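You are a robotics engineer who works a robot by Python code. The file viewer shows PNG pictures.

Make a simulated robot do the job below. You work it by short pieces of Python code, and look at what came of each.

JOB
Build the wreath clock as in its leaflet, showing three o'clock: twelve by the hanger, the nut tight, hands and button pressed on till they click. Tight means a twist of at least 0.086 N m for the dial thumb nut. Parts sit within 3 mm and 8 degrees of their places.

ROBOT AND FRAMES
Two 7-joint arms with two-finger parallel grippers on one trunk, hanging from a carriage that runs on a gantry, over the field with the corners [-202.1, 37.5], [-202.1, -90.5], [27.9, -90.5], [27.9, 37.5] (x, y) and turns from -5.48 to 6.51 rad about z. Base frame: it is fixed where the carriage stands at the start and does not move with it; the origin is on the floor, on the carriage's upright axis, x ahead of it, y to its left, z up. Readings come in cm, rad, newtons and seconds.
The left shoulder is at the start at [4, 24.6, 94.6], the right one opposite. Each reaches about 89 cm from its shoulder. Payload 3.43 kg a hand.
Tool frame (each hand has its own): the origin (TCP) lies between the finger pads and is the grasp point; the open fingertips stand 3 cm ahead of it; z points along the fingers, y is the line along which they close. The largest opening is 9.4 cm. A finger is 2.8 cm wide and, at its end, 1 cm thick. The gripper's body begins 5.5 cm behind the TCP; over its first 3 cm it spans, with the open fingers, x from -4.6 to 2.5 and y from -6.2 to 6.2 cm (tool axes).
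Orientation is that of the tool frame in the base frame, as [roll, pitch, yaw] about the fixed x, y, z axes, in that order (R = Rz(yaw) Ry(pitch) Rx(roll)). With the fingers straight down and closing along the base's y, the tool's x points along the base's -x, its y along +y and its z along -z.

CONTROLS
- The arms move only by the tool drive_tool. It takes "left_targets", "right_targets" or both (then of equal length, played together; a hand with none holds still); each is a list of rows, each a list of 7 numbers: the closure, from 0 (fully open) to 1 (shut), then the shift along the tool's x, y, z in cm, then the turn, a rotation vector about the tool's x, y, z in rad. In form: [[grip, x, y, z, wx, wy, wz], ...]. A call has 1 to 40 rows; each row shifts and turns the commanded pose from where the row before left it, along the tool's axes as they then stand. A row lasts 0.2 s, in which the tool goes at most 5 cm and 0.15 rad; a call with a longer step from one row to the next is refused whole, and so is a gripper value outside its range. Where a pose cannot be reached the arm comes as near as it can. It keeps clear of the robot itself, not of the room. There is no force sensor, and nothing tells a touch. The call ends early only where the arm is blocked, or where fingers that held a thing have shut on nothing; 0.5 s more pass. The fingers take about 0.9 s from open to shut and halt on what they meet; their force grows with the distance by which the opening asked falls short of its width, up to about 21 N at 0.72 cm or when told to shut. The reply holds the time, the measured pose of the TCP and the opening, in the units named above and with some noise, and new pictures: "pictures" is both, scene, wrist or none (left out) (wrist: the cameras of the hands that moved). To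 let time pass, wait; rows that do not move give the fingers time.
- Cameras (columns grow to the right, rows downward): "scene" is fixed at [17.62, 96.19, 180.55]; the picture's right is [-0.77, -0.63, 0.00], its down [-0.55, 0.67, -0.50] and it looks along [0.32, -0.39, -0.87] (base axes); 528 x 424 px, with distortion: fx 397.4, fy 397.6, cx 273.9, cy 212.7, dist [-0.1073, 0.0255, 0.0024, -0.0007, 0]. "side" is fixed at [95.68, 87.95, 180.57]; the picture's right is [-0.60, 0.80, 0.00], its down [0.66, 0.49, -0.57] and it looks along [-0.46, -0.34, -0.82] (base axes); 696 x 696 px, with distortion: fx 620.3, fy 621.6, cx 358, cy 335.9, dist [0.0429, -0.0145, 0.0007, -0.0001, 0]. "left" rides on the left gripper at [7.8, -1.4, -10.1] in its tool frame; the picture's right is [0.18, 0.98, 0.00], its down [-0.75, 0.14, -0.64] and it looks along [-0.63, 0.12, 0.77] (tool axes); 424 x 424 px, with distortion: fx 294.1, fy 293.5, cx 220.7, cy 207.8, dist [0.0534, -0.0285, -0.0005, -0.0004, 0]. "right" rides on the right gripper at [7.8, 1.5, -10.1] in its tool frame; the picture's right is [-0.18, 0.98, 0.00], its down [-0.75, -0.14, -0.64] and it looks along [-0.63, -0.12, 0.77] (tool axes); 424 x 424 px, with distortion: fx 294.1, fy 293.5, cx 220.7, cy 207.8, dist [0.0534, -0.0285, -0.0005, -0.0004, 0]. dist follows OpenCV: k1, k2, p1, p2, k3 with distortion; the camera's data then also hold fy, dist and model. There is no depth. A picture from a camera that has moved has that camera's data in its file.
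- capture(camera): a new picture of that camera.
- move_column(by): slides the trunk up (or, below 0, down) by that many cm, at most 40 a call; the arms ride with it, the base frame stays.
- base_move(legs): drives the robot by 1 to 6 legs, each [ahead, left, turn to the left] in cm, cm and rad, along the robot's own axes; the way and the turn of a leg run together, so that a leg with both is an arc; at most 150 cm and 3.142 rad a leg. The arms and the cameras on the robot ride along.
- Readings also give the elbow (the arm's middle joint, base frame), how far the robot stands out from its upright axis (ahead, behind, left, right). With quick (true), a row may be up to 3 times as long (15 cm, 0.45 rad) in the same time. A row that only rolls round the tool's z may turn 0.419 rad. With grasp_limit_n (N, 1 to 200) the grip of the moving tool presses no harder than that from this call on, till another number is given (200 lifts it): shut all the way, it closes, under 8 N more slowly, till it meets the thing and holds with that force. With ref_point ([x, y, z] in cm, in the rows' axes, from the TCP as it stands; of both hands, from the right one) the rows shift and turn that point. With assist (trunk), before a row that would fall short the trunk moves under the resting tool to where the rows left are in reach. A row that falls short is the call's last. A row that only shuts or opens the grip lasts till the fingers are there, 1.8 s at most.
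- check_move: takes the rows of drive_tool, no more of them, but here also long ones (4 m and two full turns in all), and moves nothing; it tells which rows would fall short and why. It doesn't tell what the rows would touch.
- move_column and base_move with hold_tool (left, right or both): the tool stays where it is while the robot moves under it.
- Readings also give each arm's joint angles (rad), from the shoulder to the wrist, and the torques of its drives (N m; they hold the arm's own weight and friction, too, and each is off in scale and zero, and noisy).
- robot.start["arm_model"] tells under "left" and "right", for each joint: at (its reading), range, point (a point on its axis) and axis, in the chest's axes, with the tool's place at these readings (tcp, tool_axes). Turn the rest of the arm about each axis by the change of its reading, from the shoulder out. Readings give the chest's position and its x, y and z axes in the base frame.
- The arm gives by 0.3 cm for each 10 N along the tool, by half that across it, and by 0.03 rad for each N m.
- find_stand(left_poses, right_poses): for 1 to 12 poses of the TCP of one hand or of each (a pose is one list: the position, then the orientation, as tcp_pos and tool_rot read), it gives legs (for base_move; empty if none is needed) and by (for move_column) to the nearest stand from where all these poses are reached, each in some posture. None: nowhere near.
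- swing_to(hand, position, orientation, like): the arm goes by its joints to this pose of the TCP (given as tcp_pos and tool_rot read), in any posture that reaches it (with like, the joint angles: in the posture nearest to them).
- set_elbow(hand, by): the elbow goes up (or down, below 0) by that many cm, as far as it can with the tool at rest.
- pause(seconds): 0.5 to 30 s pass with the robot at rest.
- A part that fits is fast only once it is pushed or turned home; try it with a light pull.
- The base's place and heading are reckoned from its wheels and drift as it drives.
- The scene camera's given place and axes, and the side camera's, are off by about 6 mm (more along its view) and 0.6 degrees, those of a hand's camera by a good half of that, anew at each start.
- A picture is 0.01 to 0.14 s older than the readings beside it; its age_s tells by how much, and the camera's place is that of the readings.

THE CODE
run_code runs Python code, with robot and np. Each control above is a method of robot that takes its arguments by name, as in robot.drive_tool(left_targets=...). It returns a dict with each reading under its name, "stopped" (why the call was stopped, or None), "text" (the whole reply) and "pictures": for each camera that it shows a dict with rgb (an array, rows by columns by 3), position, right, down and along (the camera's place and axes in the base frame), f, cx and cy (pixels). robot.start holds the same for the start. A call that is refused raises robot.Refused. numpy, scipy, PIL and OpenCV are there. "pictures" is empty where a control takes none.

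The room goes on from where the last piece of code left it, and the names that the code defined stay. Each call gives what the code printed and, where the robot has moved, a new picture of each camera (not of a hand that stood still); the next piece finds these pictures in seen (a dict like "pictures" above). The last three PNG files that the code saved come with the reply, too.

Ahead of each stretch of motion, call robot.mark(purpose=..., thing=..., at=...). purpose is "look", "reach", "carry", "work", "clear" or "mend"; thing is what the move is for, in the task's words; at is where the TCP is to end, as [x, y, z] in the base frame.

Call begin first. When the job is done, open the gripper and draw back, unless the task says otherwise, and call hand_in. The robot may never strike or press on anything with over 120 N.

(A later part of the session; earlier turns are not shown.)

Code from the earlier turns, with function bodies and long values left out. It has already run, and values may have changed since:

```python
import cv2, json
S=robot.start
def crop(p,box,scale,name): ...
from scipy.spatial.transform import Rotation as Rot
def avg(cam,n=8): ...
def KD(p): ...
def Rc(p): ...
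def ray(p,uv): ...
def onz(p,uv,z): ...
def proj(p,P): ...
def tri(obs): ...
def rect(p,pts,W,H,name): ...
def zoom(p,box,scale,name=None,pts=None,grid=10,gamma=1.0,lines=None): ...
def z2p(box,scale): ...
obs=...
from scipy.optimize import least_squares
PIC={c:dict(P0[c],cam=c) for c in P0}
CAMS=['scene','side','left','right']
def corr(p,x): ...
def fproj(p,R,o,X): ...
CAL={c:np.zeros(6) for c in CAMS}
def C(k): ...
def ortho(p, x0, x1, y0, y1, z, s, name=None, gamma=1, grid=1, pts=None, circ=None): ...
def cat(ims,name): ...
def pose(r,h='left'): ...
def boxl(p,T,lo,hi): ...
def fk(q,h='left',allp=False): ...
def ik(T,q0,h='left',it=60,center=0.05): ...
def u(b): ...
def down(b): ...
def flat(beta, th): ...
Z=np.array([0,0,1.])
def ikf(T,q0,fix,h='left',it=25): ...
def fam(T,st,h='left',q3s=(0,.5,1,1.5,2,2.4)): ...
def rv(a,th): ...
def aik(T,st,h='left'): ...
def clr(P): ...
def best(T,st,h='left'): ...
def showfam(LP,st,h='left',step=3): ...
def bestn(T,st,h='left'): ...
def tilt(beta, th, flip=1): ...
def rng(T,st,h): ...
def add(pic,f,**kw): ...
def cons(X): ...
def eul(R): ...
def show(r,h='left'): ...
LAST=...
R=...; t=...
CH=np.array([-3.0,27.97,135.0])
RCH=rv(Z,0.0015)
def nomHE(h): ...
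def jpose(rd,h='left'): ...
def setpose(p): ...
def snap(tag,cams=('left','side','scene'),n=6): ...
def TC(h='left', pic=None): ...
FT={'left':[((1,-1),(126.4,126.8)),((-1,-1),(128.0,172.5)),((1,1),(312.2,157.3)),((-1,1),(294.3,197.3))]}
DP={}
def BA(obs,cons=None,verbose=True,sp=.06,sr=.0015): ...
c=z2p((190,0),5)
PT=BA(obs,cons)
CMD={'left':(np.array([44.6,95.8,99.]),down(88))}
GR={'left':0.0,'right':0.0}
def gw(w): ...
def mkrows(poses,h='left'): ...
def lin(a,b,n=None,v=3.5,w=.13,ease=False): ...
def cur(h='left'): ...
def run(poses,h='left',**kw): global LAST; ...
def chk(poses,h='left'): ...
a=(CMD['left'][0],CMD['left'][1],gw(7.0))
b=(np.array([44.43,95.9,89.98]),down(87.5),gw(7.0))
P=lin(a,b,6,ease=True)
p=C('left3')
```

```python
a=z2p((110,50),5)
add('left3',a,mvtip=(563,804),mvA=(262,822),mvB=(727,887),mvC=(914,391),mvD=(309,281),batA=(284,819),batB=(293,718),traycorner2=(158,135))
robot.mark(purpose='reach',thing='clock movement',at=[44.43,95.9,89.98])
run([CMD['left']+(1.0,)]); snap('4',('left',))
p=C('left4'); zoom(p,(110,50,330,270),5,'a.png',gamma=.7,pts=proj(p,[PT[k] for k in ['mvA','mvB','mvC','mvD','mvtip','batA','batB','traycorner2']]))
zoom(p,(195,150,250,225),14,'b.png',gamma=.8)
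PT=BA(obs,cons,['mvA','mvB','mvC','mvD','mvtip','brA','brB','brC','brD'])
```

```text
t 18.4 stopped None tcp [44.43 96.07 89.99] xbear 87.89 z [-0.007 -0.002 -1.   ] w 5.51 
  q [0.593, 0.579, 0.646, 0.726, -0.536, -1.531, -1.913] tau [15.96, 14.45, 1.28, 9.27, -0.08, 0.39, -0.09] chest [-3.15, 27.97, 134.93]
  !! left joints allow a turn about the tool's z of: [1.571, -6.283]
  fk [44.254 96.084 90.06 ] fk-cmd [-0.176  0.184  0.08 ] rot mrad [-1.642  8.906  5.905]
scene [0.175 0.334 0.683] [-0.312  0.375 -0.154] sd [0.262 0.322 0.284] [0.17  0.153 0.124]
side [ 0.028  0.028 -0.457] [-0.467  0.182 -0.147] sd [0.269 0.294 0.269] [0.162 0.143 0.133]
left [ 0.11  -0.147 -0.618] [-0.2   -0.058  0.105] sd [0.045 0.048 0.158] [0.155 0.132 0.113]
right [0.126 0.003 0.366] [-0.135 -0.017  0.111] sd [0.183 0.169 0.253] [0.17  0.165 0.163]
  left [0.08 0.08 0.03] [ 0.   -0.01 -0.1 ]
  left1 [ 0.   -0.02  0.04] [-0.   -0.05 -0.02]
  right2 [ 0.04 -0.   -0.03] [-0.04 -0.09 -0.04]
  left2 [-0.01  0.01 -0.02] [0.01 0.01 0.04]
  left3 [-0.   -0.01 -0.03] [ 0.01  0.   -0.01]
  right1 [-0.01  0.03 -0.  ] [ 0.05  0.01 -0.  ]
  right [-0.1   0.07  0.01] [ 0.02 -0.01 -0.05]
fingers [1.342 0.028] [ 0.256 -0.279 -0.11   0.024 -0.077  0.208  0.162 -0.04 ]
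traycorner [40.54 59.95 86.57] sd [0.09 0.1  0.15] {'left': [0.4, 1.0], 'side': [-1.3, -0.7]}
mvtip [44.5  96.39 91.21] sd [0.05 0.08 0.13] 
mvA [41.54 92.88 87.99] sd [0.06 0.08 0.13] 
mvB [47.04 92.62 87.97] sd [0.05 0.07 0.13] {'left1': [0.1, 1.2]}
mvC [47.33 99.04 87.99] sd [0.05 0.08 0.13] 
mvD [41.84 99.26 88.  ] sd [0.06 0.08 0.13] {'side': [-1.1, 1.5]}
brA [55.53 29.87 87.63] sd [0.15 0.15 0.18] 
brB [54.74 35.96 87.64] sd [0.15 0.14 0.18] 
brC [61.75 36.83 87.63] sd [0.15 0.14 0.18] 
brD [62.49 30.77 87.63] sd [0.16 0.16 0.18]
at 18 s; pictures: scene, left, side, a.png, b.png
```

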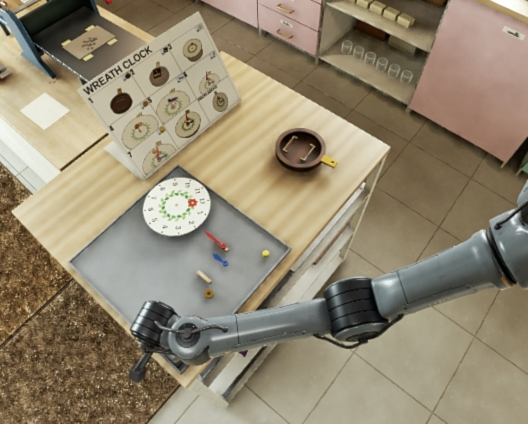

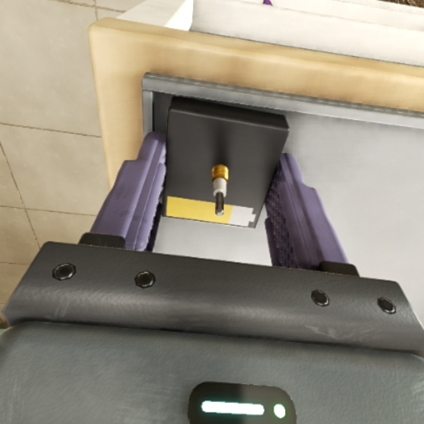

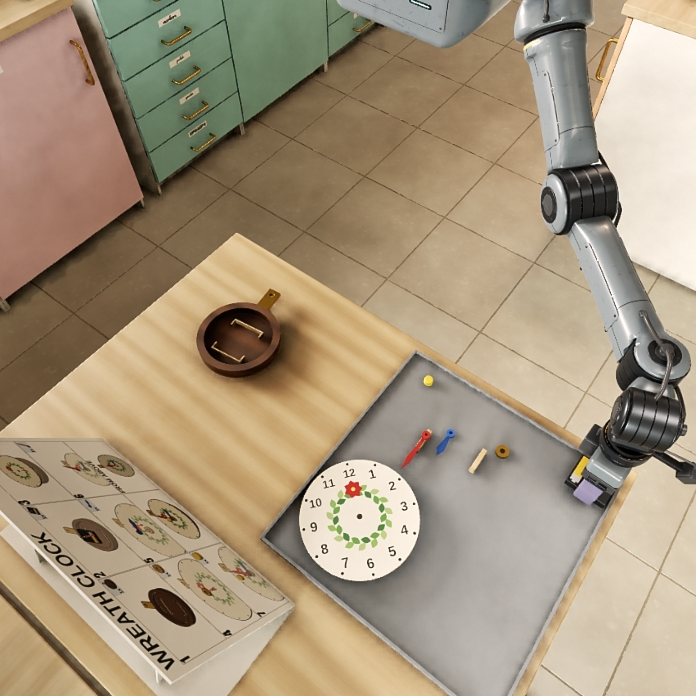

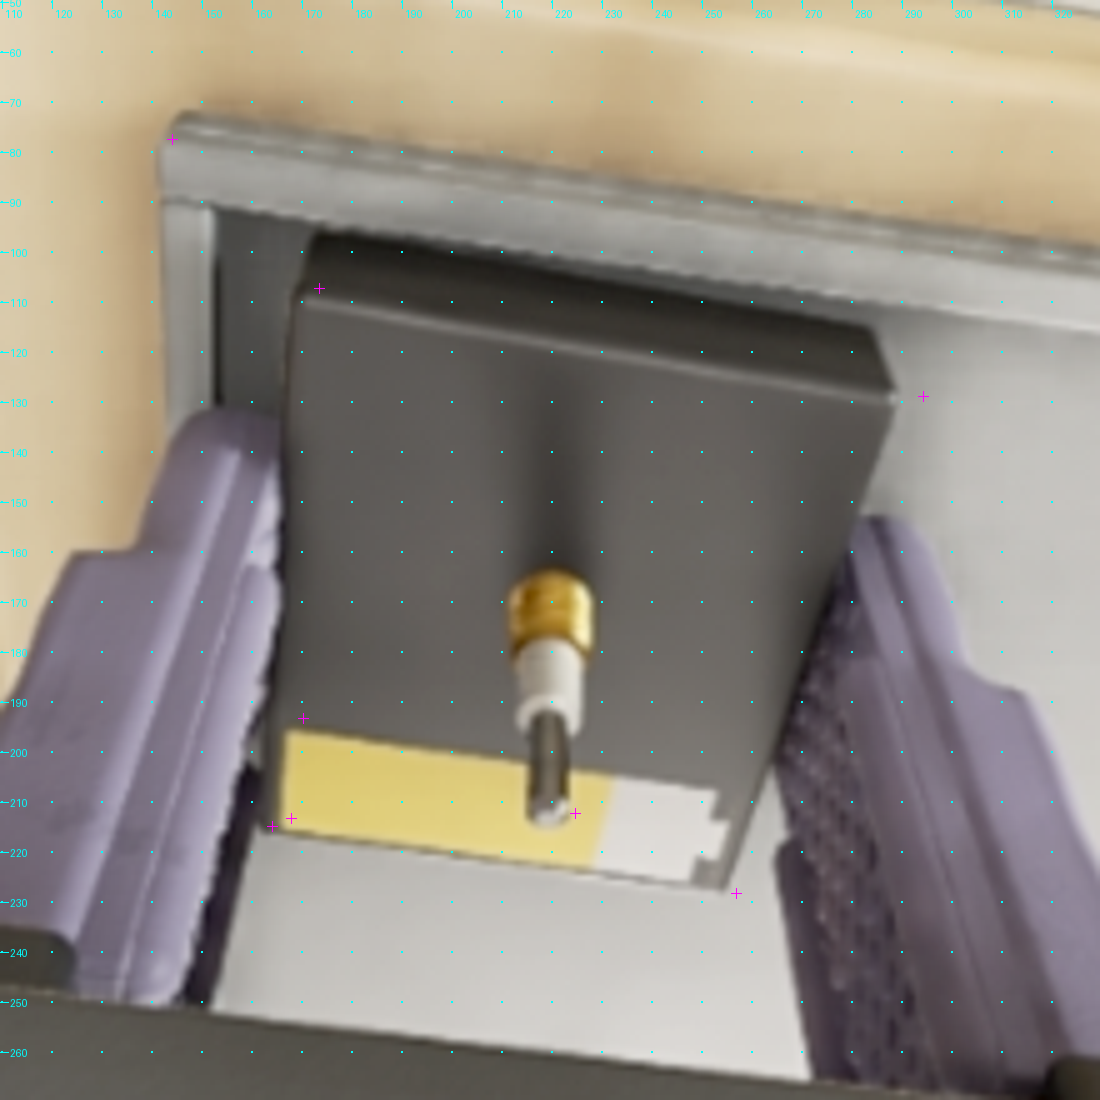

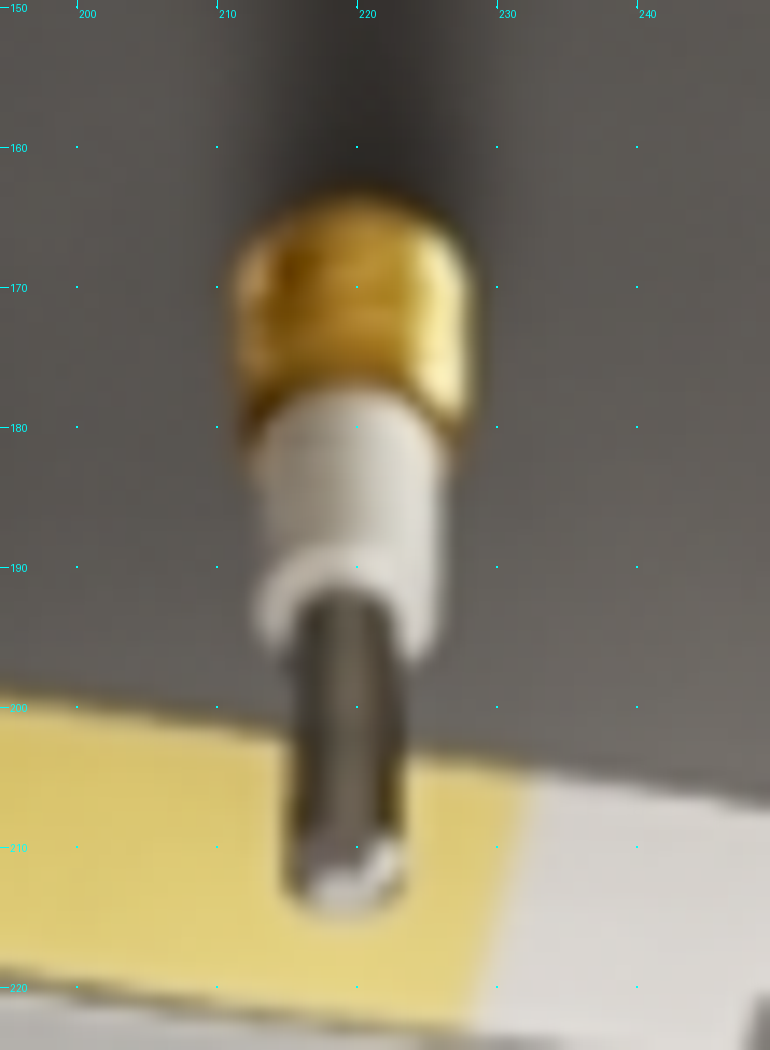

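```python
for k in ['left1','left2','left3','left4']:
    p=PIC[k]; a_,Bm=nomHE('left'); t,R=pose(p['rd']); q=dict(p); q['position']=t+R@a_; q['right'],q['down'],q['along']=(R@Bm).T
    print(k,'raw',p['pos_raw'],'tcp-based',q['position'],'fk-based',p['position'],proj(corr(q,CAL['left']),PT['traycorner2']),proj(C(k),PT['traycorner2']),obs['traycorner2'].get(k))
print(seen['left']['position'],seen['left']['along'],proj(corr(seen['left'],CAL['left']),PT['traycorner2']))
g=lambda k:cv2.cvtColor(PIC[k]['rgb'],cv2.COLOR_RGB2GRAY).astype(np.float32)
w=np.eye(2,3,dtype=np.float32); print(cv2.findTransformECC(g('left3')[55:120,120:165],g('left4')[55:120,120:165],w,cv2.MOTION_TRANSLATION))
tc=TC()
a=z2p((110,50),5)
t,R=PIC['left3']['T']; MV={k:R.T@(PT[k]-t-DP['left3'][:3]) for k in ['mvA','mvB','mvC','mvD','mvtip']}; print(MV)
def cyl(p,c,r,R=np.eye(3)): 
    th=np.linspace(0,2*np.pi,49); return proj(p,np.array(c)+np.c_[r*np.cos(th),r*np.sin(th),0*th]@R.T)
z0=2.15; c0=onz(tc,(219.7,170.5),z0); print(c0)
L=[cyl(tc,c0-Z*h,r) for h,r in [(0,.4),(0.95,.4),(0.95,.3),(1.95,.3),(1.95,.18),(3.2,.18)]]
zoom(PIC['left4'],(195,150,250,225),14,'b.png',gamma=.8,lines=L)
```

```text
left1 raw [ 31.28  74.97 121.15] tcp-based [ 31.342  75.084 121.162] fk-based [ 31.208  75.029 121.161] [[410.875 108.547]] [[410.253 109.545]] (410.4090909090909, 109.77272727272728)
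left2 raw [ 43.39 103.72 109.11] tcp-based [ 43.46  103.771 109.028] fk-based [ 43.412 103.705 109.174] [[163.665  32.368]] [[163.653  31.098]] (163.625, 31.0)
left3 raw [ 43.13 103.9  100.21] tcp-based [ 43.294 103.867 100.147] fk-based [ 43.211 103.907 100.299] [[139.359  76.619]] [[141.261  76.252]] (141.1, 76.5)
left4 raw [ 43.25 103.74 100.16] tcp-based [ 43.334 103.906 100.124] fk-based [ 43.188 103.92  100.196] [[139.328  77.341]] [[143.851  77.873]] None
[ 43.25 103.74 100.16] [ 0.088 -0.636 -0.767] [[142.113  73.624]]
(0.9711159768238571, array([[1.   , 0.   , 0.935],
       [0.   , 1.   , 0.536]], dtype=float32))
{'mvA': array([-3.276, -2.693,  2.169]), 'mvB': array([-3.334,  2.814,  2.182]), 'mvC': array([3.093, 2.863, 2.149]), 'mvD': array([ 3.107, -2.626,  2.146]), 'mvtip': array([ 0.334,  0.124, -1.068])}
[0.235 0.031 2.15 ]
at 18 s; pictures: b.png
```

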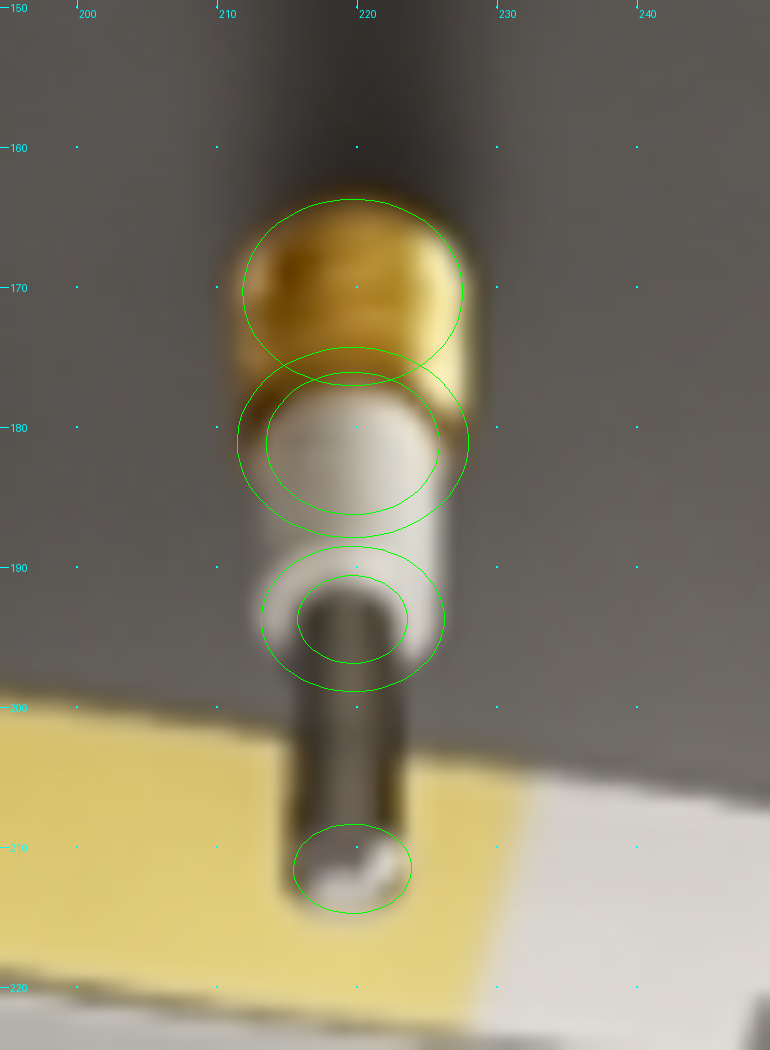

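```python
def bpose(rd,h='left'):
    t1,R1=pose(rd,h); t2,R2=jpose(rd,h)
    return .6*t1+.4*t2,R1@Rot.from_rotvec(.35*Rot.from_matrix(R1.T@R2).as_rotvec()).as_matrix()
def setpose(p):
    if p['cam'] in('left','right'):
        t,R=bpose(p['rd'],p['cam']); a,Bm=nomHE(p['cam']); p.setdefault('pos_raw',p['position']); t=t+.25*(p['pos_raw']-R@a-t)
        p['position']=t+R@a; p['right'],p['down'],p['along']=(R@Bm).T; p['T']=(t,R)
for k in PIC: setpose(PIC[k])
def flow(a,pts,R2,g2=None,v=4.0,w=.13,rad=4,rs=(0.08,.92),gs=(0,.3),acc=1.2,end=.5):
    # rounded polyline from a through pts; the turn is spread over the share rs of the way
    W=[np.array(a[0],float)]+[np.array(p,float) for p in pts]; Q=[W[0]]
    for i in range(1,len(W)-1):
        d0=W[i-1]-W[i]; d1=W[i+1]-W[i]; l0,l1=np.linalg.norm(d0),np.linalg.norm(d1)
        p0=W[i]+d0/l0*min(rad,l0*(.7 if i==1 else .5)); p1=W[i]+d1/l1*min(rad,l1*(.7 if i==len(W)-2 else .5))
        Q+=[(1-s)**2*p0+2*s*(1-s)*W[i]+s*s*p1 for s in np.linspace(0,1,12)]
    Q=np.array(Q+[W[-1]]); L=np.r_[0,np.cumsum(np.linalg.norm(np.diff(Q,axis=0),axis=1))]; T=L[-1]
    r=Rot.from_matrix(a[1].T@R2).as_rotvec() if np.shape(R2)==(3,3) else np.array(R2); an=np.linalg.norm(r)
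    v=min(v,w/max(an,1e-9)*T*(rs[1]-rs[0]))
    for n in range(1,200):
        i=np.arange(n); st=np.minimum(v,np.minimum(.6+acc*i,end+acc*(n-1-i)))
        if st.sum()>=T: break
    s=np.cumsum(st)/st.sum(); g2=a[2] if g2 is None else g2
    return [(np.array([np.interp(k*T,L,Q[:,j]) for j in range(3)]),a[1]@Rot.from_rotvec(r*np.clip((k-rs[0])/(rs[1]-rs[0]),0,1)).as_matrix(),a[2]+(g2-a[2])*np.clip((k-gs[0])/(gs[1]-gs[0]),0,1)) for k in s]
tgt=np.array([58.63,33.36,93.0])+u(187.2)*.15
P=flow(cur(),[[44.5,95.6,94.5],[tgt[0],tgt[1],94.5],tgt],down(187.2)); print(len(P)); chk(P)
robot.mark(purpose='carry',thing='clock movement',at=[tgt[0],tgt[1],90.6])
run(P); snap('5')
p=C('left5'); zoom(p,(60,0,400,280),3.6,'a.png',gamma=.7,grid=20,pts=proj(p,[PT[k] for k in ['brA','brB','brC','brD','hanghole','hangA','hangB']]))
```

```text
21
every row is in reach
t 21.2 stopped stopped in row 8 (left hand): the held thing left the tool; the commanded pose is now the measured one tcp [48.63 76.81 94.51] xbear 117.51 z [ 0.001  0.004 -1.   ] w 0.0 
  q [0.415, 0.284, 0.227, 1.367, 0.536, -1.881, -1.934] tau [17.38, 7.89, 1.77, 9.58, -0.17, -0.12, -0.07] chest [-3.15, 27.98, 134.97]
  !! left joints allow a turn about the tool's z of: [2.269, -1.222]
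  !! stopped in row 8 (left hand): the held thing left the tool; the commanded pose is now the measured one
  fk [48.58  76.746 94.535] fk-cmd [-9.901 43.405  1.535] rot mrad [    3.097     1.956 -1217.756]
at 21 s; pictures: scene, left, side, a.png
```

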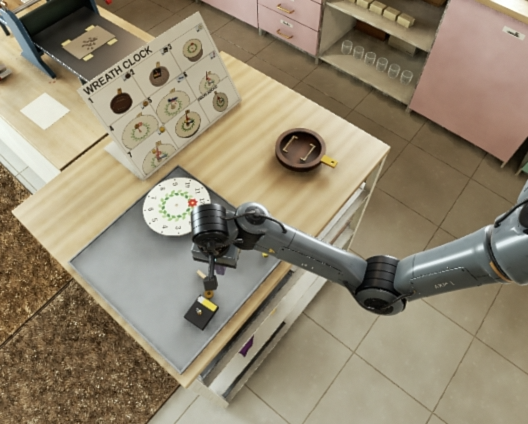

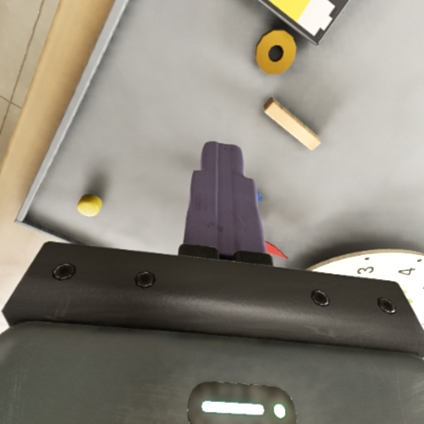

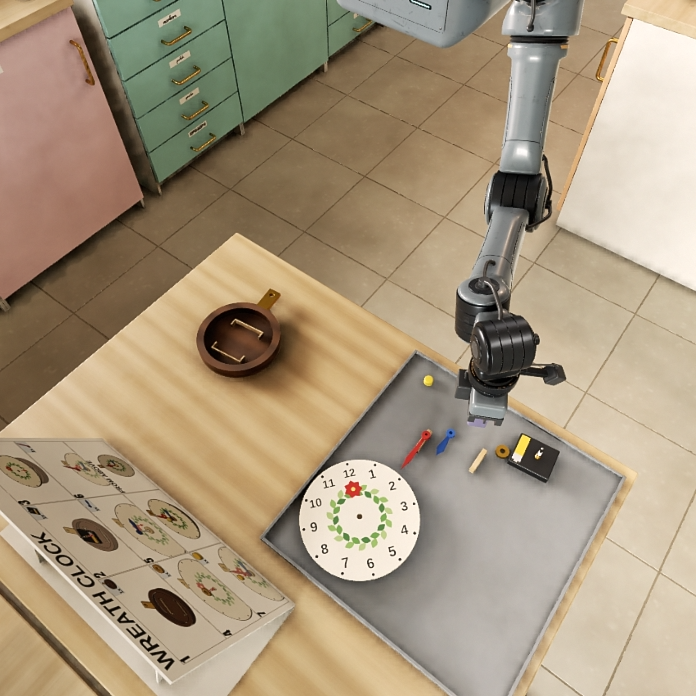

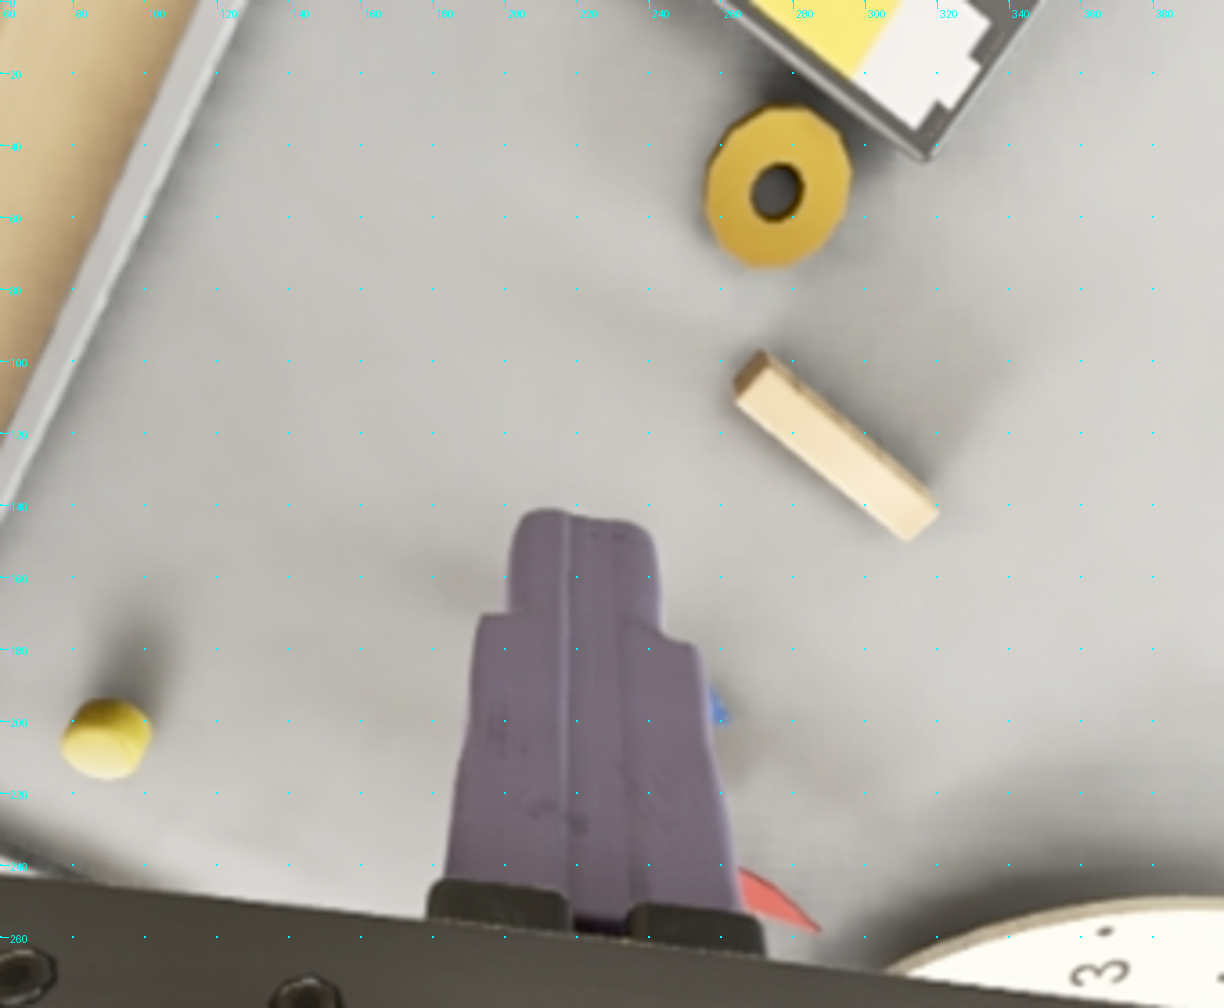

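```python
def sync(h='left'): CMD[h]=bpose(LAST,h)
sync()
cat([zoom(PIC['side1'],(400,360,580,500),4.5),zoom(PIC['side5'],(400,360,580,500),4.5)],'a.png')
cat([zoom(PIC['side5'],(490,425,570,490),10,gamma=.7),zoom(PIC['scene5'],(175,280,230,340),11,gamma=.7)],'b.png')
p=C('left5'); pp=proj(p,[PT[k] for k in ['traycorner','button','nut','redtip','d3','d4']])
cat([zoom(p,(5,180,115,240),7,pts=pp),zoom(p,(260,230,424,290),6,pts=pp)],'c.png')
```

```text
at 21 s; pictures: a.png, b.png, c.png
```

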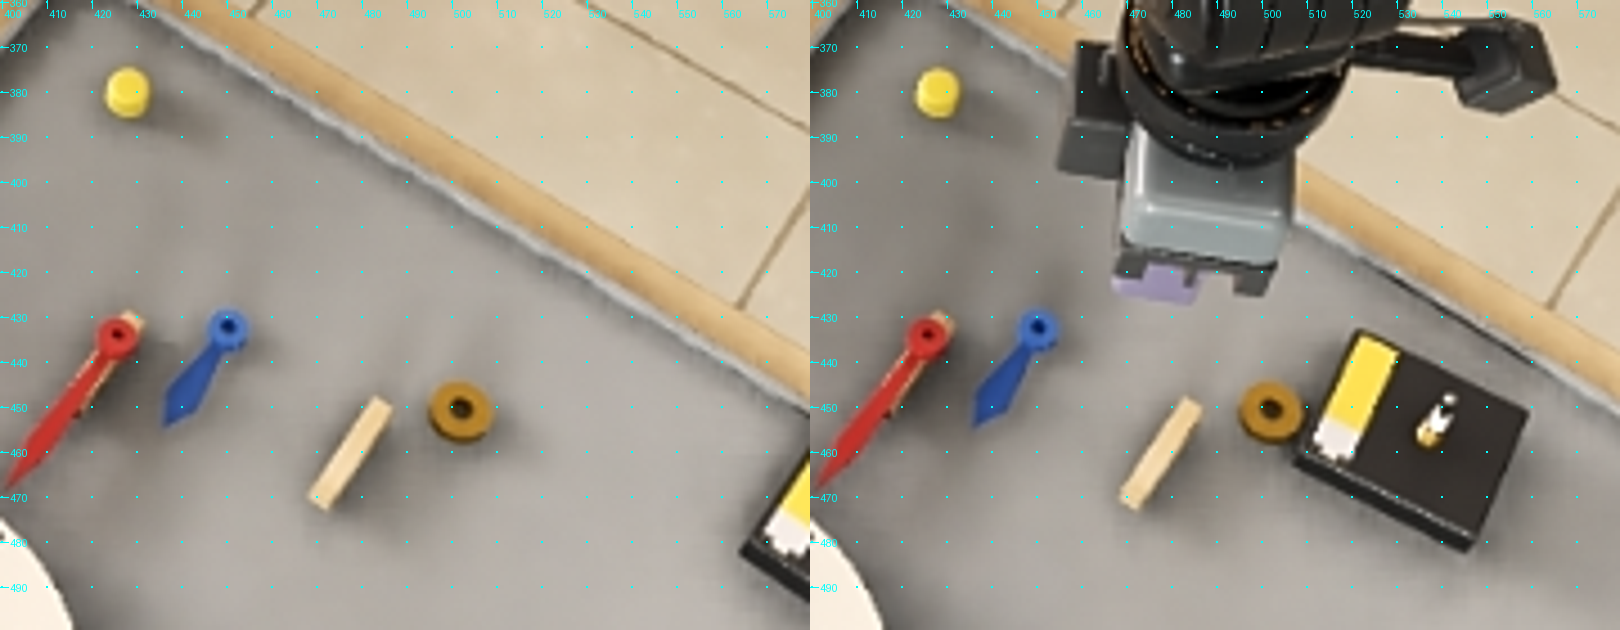

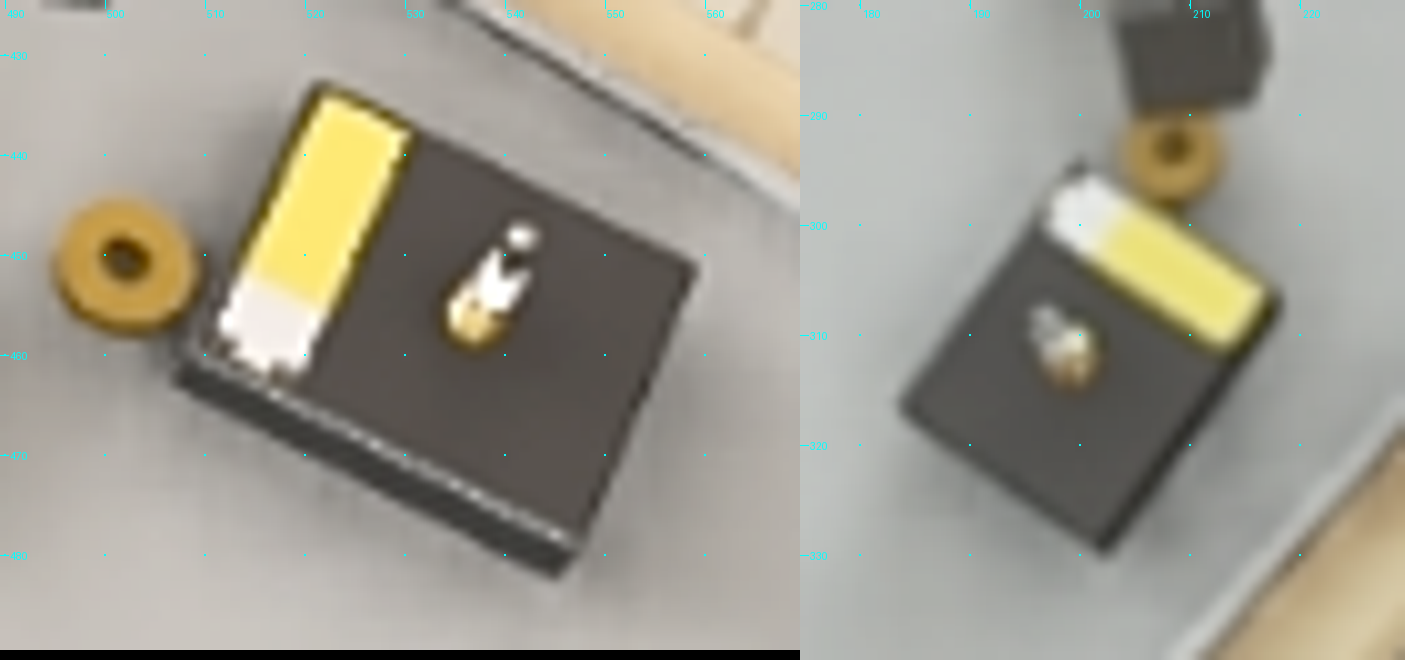

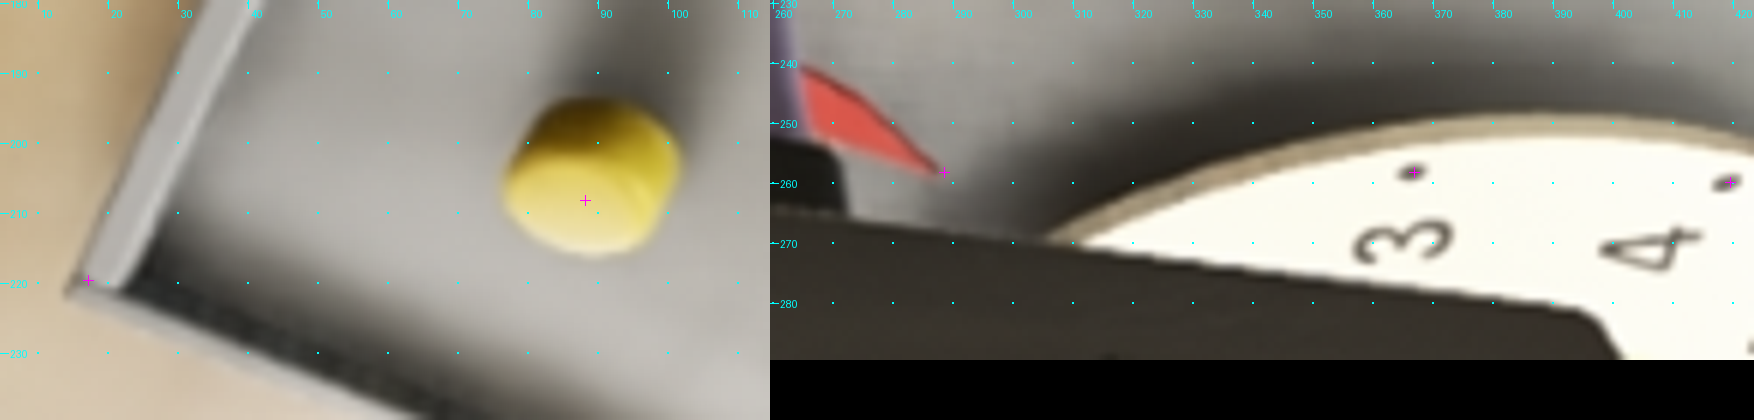

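```python
a=z2p((5,180),7); b=lambda x,y:z2p((260,230),6)(x-770,y); c=z2p((60,0),3.6)
add('left5',a,button=(581,206)); add('left5',b,redtip=(946,176),d3=(1411,172),d4=(1727,183)); add('left5',c,nut=(778,187),m2B=(927,165),barA=(735,401),barB=(770,362),barC=(941,514),barD=(907,543))
add('left2',z2p((215,210),10),barA=(318,436),barB=(329,387),barC=(705,423),barD=(692,469))
add('left1',z2p((100,75),6),barA=(765,485),barB=(803,492),barC=(764,656),barD=(727,650))
del obs['traycorner']
a=z2p((490,425),10); b=lambda x,y:z2p((175,280),11)(x-800,y)
add('side',a,m2A=(316,76),m2B=(192,350),m2C=(581,544),m2D=(700,263),m2tip=(521,237))
add('scene',b,m2A=(1274,292),m2B=(1081,156),m2C=(896,403),m2D=(1092,548),m2tip=(1043,319))
PT=BA(obs,cons,True,sp=.05,sr=.002)
```

```text
Traceback (most recent call last):
  File "code29", line 10, in <module>
    PT=BA(obs,cons,True,sp=.05,sr=.002)
  File "code23", line 53, in BA
    s=least_squares(f,np.r_[np.concatenate([CAL[c] for c in CAMS]),1.3,0,np.concatenate([DP.get(c,np.zeros(6)) for c in hp]),X0.ravel()],loss='soft_l1',f_scale=2,x_scale='jac',max_nfev=25)
  File "code23", line 51, in f
    if cons: res.append(np.array(cons(dict(zip(names,X)))))
                                 ~~~~^^^^^^^^^^^^^^^^^^^^
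  File "code18", line 16, in cons
    r+=[(X[k][2]-X['traycorner'][2])/.15 for k in ['traycorner2','traycorner3']]
                 ~^^^^^^^^^^^^^^
KeyError: 'traycorner'
at 21 s; pictures: none, as the robot has not moved
```

```python
def cons(X):
    r=[]
    for g in [['dialc','flower']+['d%d'%i for i in range(1,13)],['mvA','mvB','mvC','mvD','batA','batB','m2A','m2B','m2C','m2D'],['mvtip','m2tip'],['brA','brB','brC','brD'],['hangA','hangB','hanghole'],['barA','barB','barC','barD']]:
        r+=[(X[k][2]-X[g[0]][2])/.03 for k in g[1:]]
    r+=[(X['traycorner2'][2]-X['traycorner3'][2])/.15]
    r+=list((X['mvB0']-X['mvB'])[:2]/.05)
    return r
PT=BA(obs,cons,True,sp=.05,sr=.002)
```

```text
scene [0.149 0.372 0.591] [-0.294  0.392 -0.154] sd [0.256 0.322 0.26 ] [0.17  0.146 0.123]
side [ 0.126  0.069 -0.505] [-0.432  0.158 -0.066] sd [0.264 0.294 0.237] [0.162 0.142 0.121]
left [ 0.083 -0.124 -0.666] [-0.14   0.043  0.128] sd [0.041 0.046 0.142] [0.141 0.12  0.109]
right [ 0.109 -0.012  0.268] [-0.087 -0.013  0.151] sd [0.177 0.167 0.238] [0.173 0.17  0.175]
  left [0.09 0.08 0.  ] [ 0.03 -0.02 -0.13]
  left1 [-0.02 -0.01  0.04] [-0.03 -0.05 -0.01]
  left5 [ 0.01 -0.   -0.01] [ 0.02 -0.    0.  ]
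  right2 [ 0.03  0.   -0.02] [-0.02 -0.12 -0.09]
  left2 [-0.   -0.   -0.01] [-0.02 -0.01  0.05]
  left3 [ 0.    0.01 -0.  ] [ 0.02  0.01 -0.01]
  right1 [-0.01  0.01 -0.  ] [ 0.06  0.02 -0.02]
  right [-0.08  0.05  0.01] [ 0.03 -0.01 -0.06]
fingers [1.346 0.043] [ 0.244 -0.278 -0.178  0.044 -0.131  0.221  0.109 -0.041]
button [44.56 65.42 87.36] sd [0.07 0.08 0.13] 
bluehole [50.7  73.86 87.09] sd [0.07 0.07 0.14] 
bluetip [55.31 74.03 86.64] sd [0.08 0.07 0.15] 
redhole [53.91 70.96 88.11] sd [0.07 0.07 0.14] 
redtip [61.13 71.02 87.64] sd [0.08 0.08 0.15] 
nut [48.37 82.29 87.05] sd [0.05 0.06 0.14] 
dialc [71.45 70.47 88.88] sd [0.1  0.09 0.14] 
flower [68.62 67.18 88.88] sd [0.09 0.08 0.14] 
d12 [65.98 63.99 88.88] sd [0.1  0.09 0.14] 
d3 [64.92 75.91 88.88] sd [0.08 0.07 0.14] 
d6 [76.83 76.96 88.88] sd [0.1  0.09 0.14] 
d9 [77.89 65.04 88.88] sd [0.11 0.1  0.14] 
traycorner2 [40.35 99.91 86.76] sd [0.06 0.08 0.14] 
traycorner3 [82.24 60.21 86.74] sd [0.12 0.12 0.18] 
mvtip [44.49 96.44 91.21] sd [0.05 0.08 0.12] 
mvA [41.55 92.92 87.97] sd [0.05 0.08 0.12] 
mvB [47.04 92.66 87.95] sd [0.05 0.07 0.12] {'left1': [0.2, 1.2]}
mvC [47.32 99.08 87.97] sd [0.05 0.08 0.12] 
mvD [41.84 99.29 87.98] sd [0.05 0.08 0.12] {'side': [-1.1, 1.3]}
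hanghole [47.58 32.02 88.54] sd [0.13 0.13 0.19] 
hangA [46.53 30.76 88.54] sd [0.13 0.13 0.19] 
hangB [46.27 33.07 88.53] sd [0.13 0.12 0.19] 
brA [55.48 29.89 87.71] sd [0.14 0.13 0.17] 
d11 [69.92 62.15 88.88] sd [0.1  0.09 0.14] 
d1 [63.47 67.58 88.88] sd [0.09 0.08 0.14] 
brB [54.69 35.99 87.71] sd [0.13 0.12 0.17] 
brC [61.71 36.86 87.7 ] sd [0.14 0.12 0.17] 
brD [62.44 30.79 87.71] sd [0.15 0.13 0.17] 
tablecorner [ 37.53 101.41  85.  ] sd [0.09 0.1  0.2 ] 
tablecorner2 [38.28 13.84 85.92] sd [0.19 0.23 0.29] 
batA [41.78 93.07 87.99] sd [0.05 0.08 0.12] 
batB [41.85 94.53 87.99] sd [0.05 0.08 0.12] 
mvB0 [47.04 92.64 86.47] sd [0.06 0.08 0.16] 
d2 [63.08 71.95 88.89] sd [0.09 0.08 0.14] 
d4 [68.51 78.45 88.88] sd [0.08 0.07 0.14] 
d5 [72.85 78.8  88.88] sd [0.09 0.09 0.14] 
d7 [79.35 73.38 88.88] sd [0.1  0.1  0.14] 
d8 [79.73 69.01 88.88] sd [0.11 0.1  0.14] 
d10 [74.29 62.53 88.88] sd [0.11 0.1  0.14] 
m2B [49.6  83.86 87.97] sd [0.06 0.06 0.12] 
barA [50.01 79.56 87.41] sd [0.06 0.07 0.14] 
barB [50.   80.4  87.41] sd [0.06 0.06 0.14] 
barC [54.42 80.34 87.41] sd [0.07 0.07 0.14] 
barD [54.42 79.55 87.4 ] sd [0.07 0.07 0.14] 
m2A [44.2  83.26 87.98] sd [0.08 0.08 0.13] 
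m2C [48.78 90.3  87.97] sd [0.08 0.08 0.13] 
m2D [43.4  89.71 87.98] sd [0.08 0.09 0.13] 
m2tip [46.52 87.24 91.22] sd [0.08 0.08 0.13]
at 21 s; pictures: none, as the robot has not moved
```

```python
tc=TC(); a=z2p((110,50),5)
for z in [2.1,2.4]:
    Q=[onz(tc,a(*uv),z) for uv in [(257,829),(724,892),(899,393),(293,290)]]; print(np.array(Q))
def fing(w,z0=0.9): 
    return [proj(TC(),[[1.345,s*(w/2),z0],[1.345,s*w/2,3],[-1.345,s*w/2,3],[-1.345,s*w/2,z0]]) for s in (-1,1)]
cat([zoom(PIC['left3'],(120,100,320,240),4.5,gamma=.7,lines=fing(7.01+.08)),zoom(PIC['left4'],(120,100,320,240),4.5,gamma=.7,lines=fing(5.51+.08))],'a.png')
zoom(PIC['left5'],(180,125,270,215),9,'b.png',gamma=.7,lines=fing(.08))
```

```text
[[-3.332 -2.743  2.1  ]
 [-3.351  2.787  2.1  ]
 [ 3.075  2.739  2.1  ]
 [ 3.032 -2.76   2.1  ]]
[[-3.608 -2.774  2.4  ]
 [-3.627  2.888  2.4  ]
 [ 2.952  2.839  2.4  ]
 [ 2.907 -2.791  2.4  ]]
at 21 s; pictures: a.png, b.png
```

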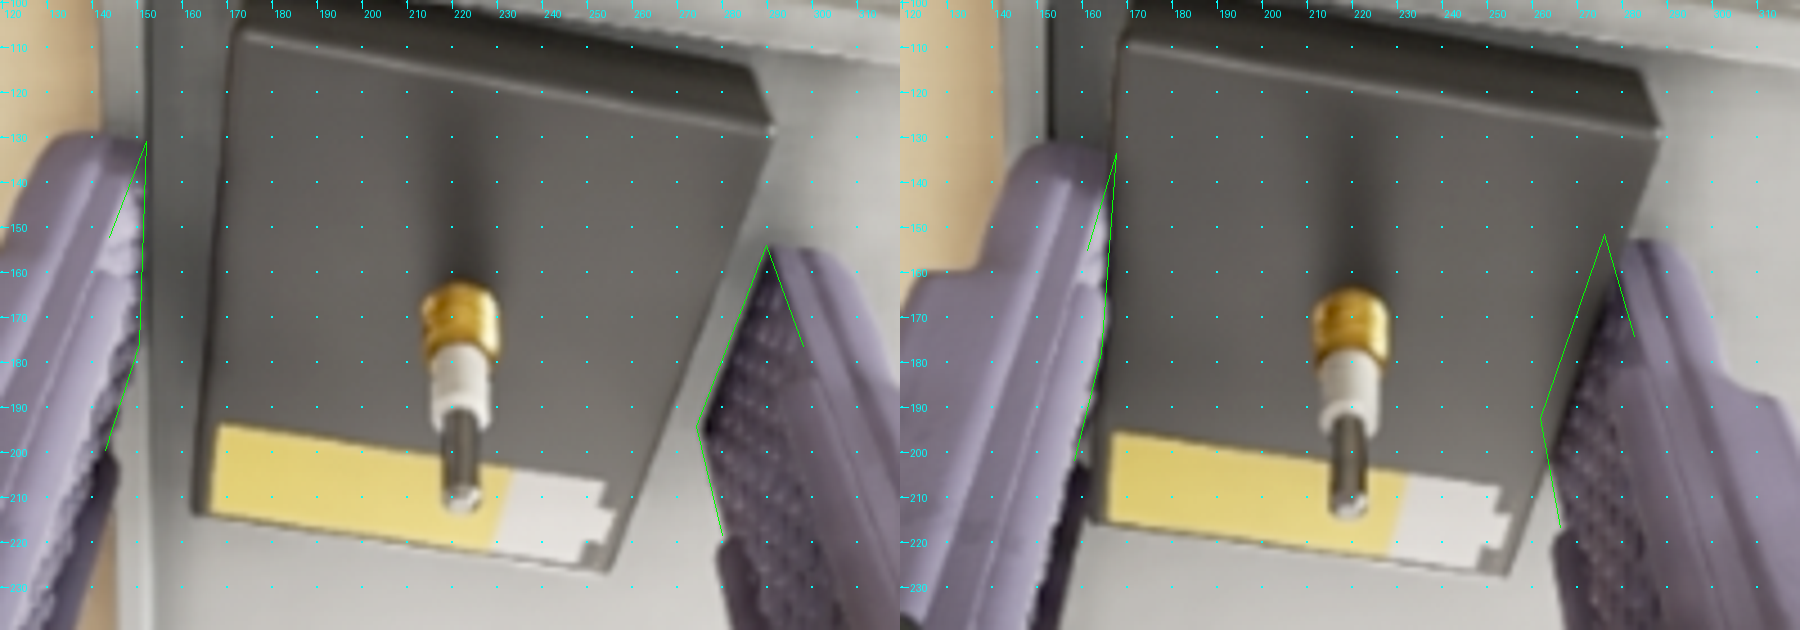

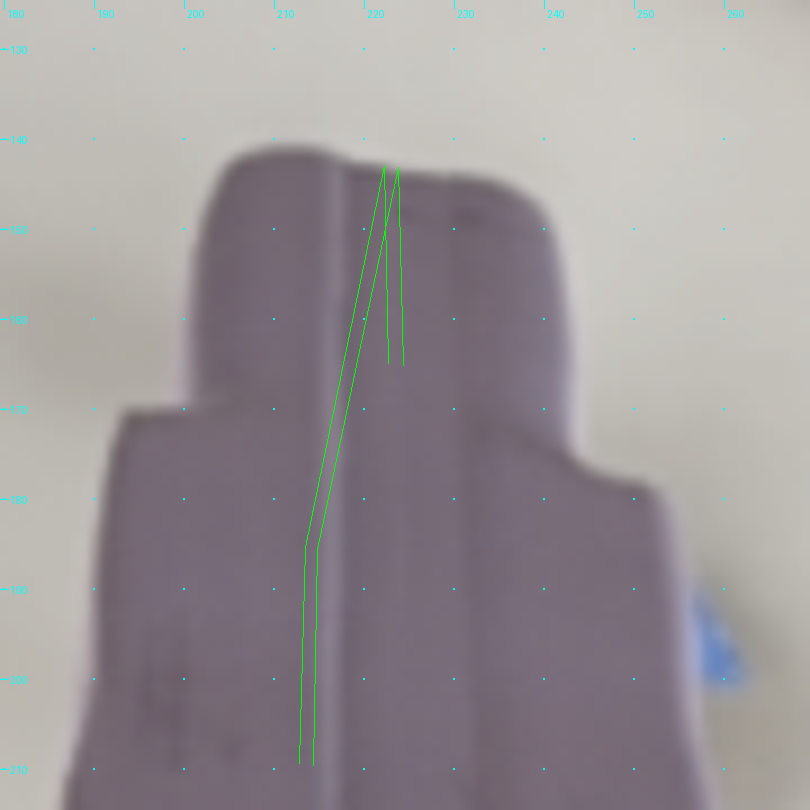

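```python
def run(poses,h='left',**kw):
    global LAST
    r=robot.drive_tool(**{h+'_targets':mkrows(poses,h)},**kw); LAST=r
    CMD[h]=(np.array(poses[-1][0],float),poses[-1][1]); GR[h]=poses[-1][2]; show(r,h)
    t,R=bpose(r,h); print('  est',t,'est-cmd',t-CMD[h][0],'rot mrad',Rot.from_matrix(R@CMD[h][1].T).as_rotvec()*1000)
    if r['stopped'] or 'out of reach' in r['text']: sync(h); print('  SYNCED'); return False
    return True
tgt=np.array([46.5,86.78,89.62])
robot.mark(purpose='mend',thing='clock movement',at=tgt.tolist())
s=cur(); s=(s[0],s[1],gw(7.2))
P=flow(s,[[tgt[0],tgt[1],95.5],tgt],down(96.9),v=2.2,rad=3,rs=(0,.7),acc=.6,end=.4); print(len(P)); chk(P)
run(P); snap('6')
p=C('left6'); zoom(p,(110,50,330,270),5,'a.png',gamma=.7,pts=proj(p,[PT[k] for k in ['m2A','m2B','m2C','m2D','m2tip','nut','barA','barB','barC','barD']]))
```

```text
10
every row is in reach
t 23.7 stopped None tcp [46.6  86.85 89.66] xbear 97.23 z [ 0.003 -0.001 -1.   ] w 7.19 
  q [0.473, 0.325, 0.511, 1.105, 0.257, -1.672, -2.3] tau [17.15, 11.24, -0.02, 9.47, -0.07, -0.04, -0.04] chest [-3.15, 27.97, 134.97]
  !! left joints allow a turn about the tool's z of: [2.443, -6.283]
  est [46.538 86.84  89.651] est-cmd [0.038 0.06  0.031] rot mrad [-0.073 -2.653  5.442]
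at 24 s; pictures: scene, left, side, a.png
```

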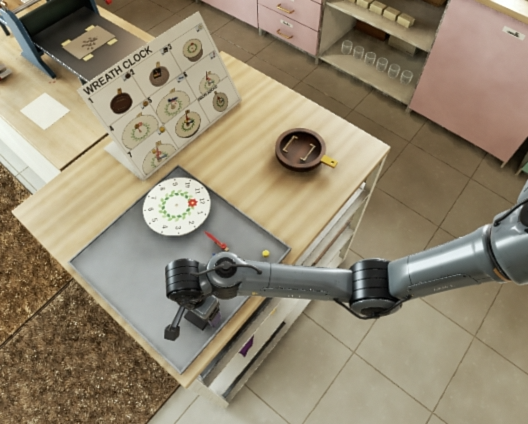

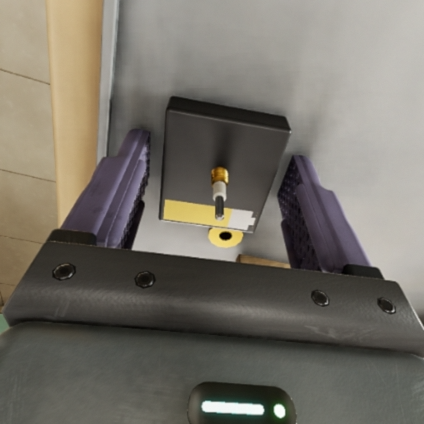

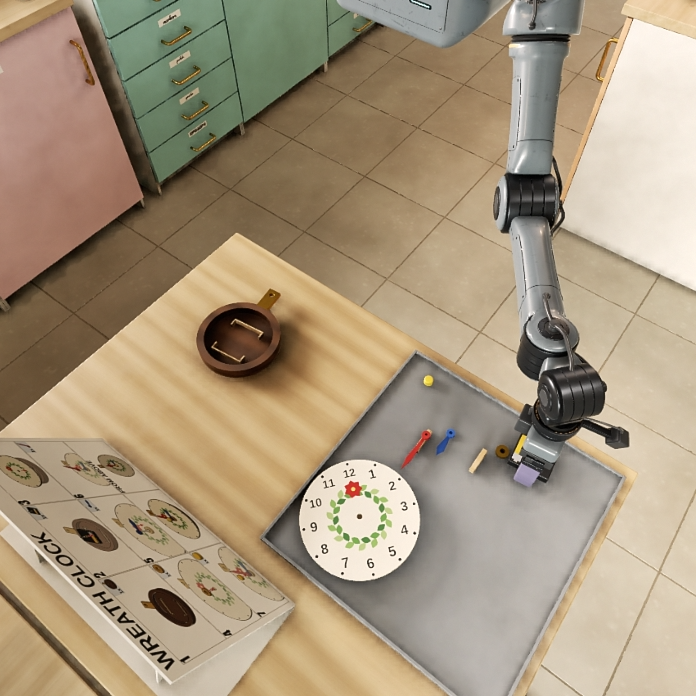

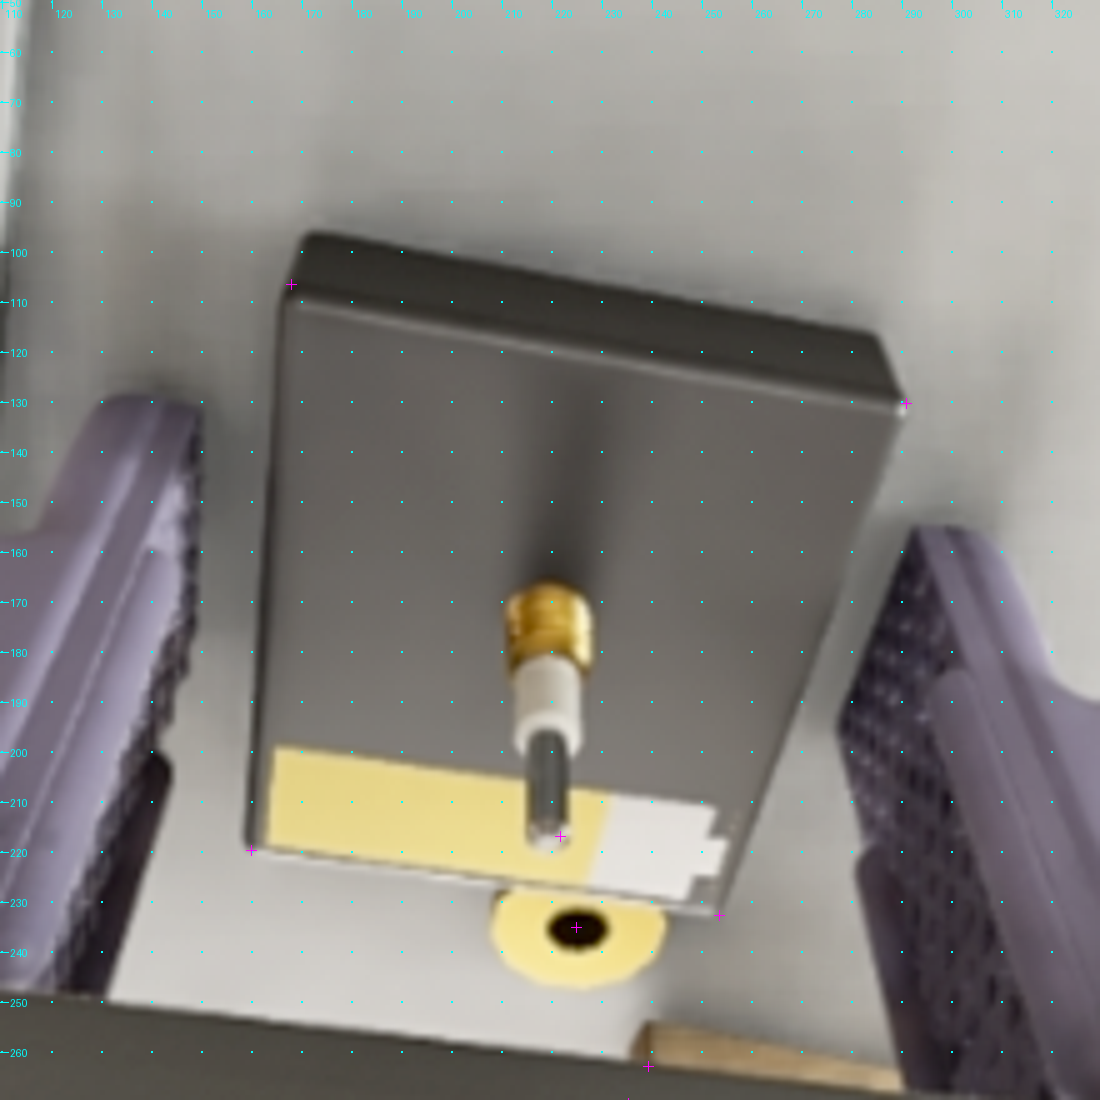

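```python
a=z2p((110,50),5)
add('left6',a,m2tip=(548,833),m2A=(242,850),m2B=(719,916),m2C=(911,409),m2D=(281,288),nut=(578,930))
robot.mark(purpose='mend',thing='clock movement',at=[46.5,86.78,89.55])
t0=CMD['left'][0]-Z*.08
run([(t0,CMD['left'][1],GR['left']),(t0,CMD['left'][1],1.0)]); snap('7',('left',))
robot.mark(purpose='carry',thing='clock movement',at=[58.5,33.35,90.2])
run(lin(cur(),(t0+[0,-.3,4.3],CMD['left'][1],1.0),4,ease=True)); snap('8',('left',))
def shift(k1,k2,box,mode=cv2.MOTION_TRANSLATION):
    g=lambda k:cv2.cvtColor(PIC[k]['rgb'],cv2.COLOR_RGB2GRAY).astype(np.float32)[box[1]:box[3],box[0]:box[2]]
    return cv2.findTransformECC(g(k1),g(k2),np.eye(2,3,dtype=np.float32),mode)
print(shift('left7','left8',(175,160,250,215)))
cat([zoom(PIC[k],(130,80,310,250),4.5,gamma=.7) for k in ['left7','left8']],'a.png')
```

```text
t 25.1 stopped None tcp [46.62 86.88 89.67] xbear 96.72 z [ 0.002  0.    -1.   ] w 5.52 
  q [0.475, 0.326, 0.511, 1.101, 0.251, -1.672, -2.302] tau [15.74, 10.22, 0.33, 9.31, -0.01, -0.16, -0.05] chest [-3.14, 27.98, 134.97]
  !! left joints allow a turn about the tool's z of: [2.443, -6.283]
  est [46.565 86.857 89.648] est-cmd [0.065 0.077 0.108] rot mrad [ 0.153 -1.312 -3.004]
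t 26.3 stopped None tcp [46.59 86.46 93.82] xbear 96.72 z [ 0.002  0.    -1.   ] w 5.52 
  q [0.469, 0.342, 0.485, 1.213, 0.246, -1.791, -2.279] tau [18.69, 11.95, 0.53, 9.67, -0.18, 0.02, -0.14] chest [-3.15, 27.96, 134.97]
  !! left joints allow a turn about the tool's z of: [2.094, -2.269]
  est [46.545 86.461 93.826] est-cmd [ 0.045 -0.019 -0.014] rot mrad [ 0.147 -0.629 -3.331]
(0.9985080248273167, array([[ 1.   ,  0.   , -0.013],
       [ 0.   ,  1.   , -0.059]], dtype=float32))
at 26 s; pictures: scene, left, side, a.png
```

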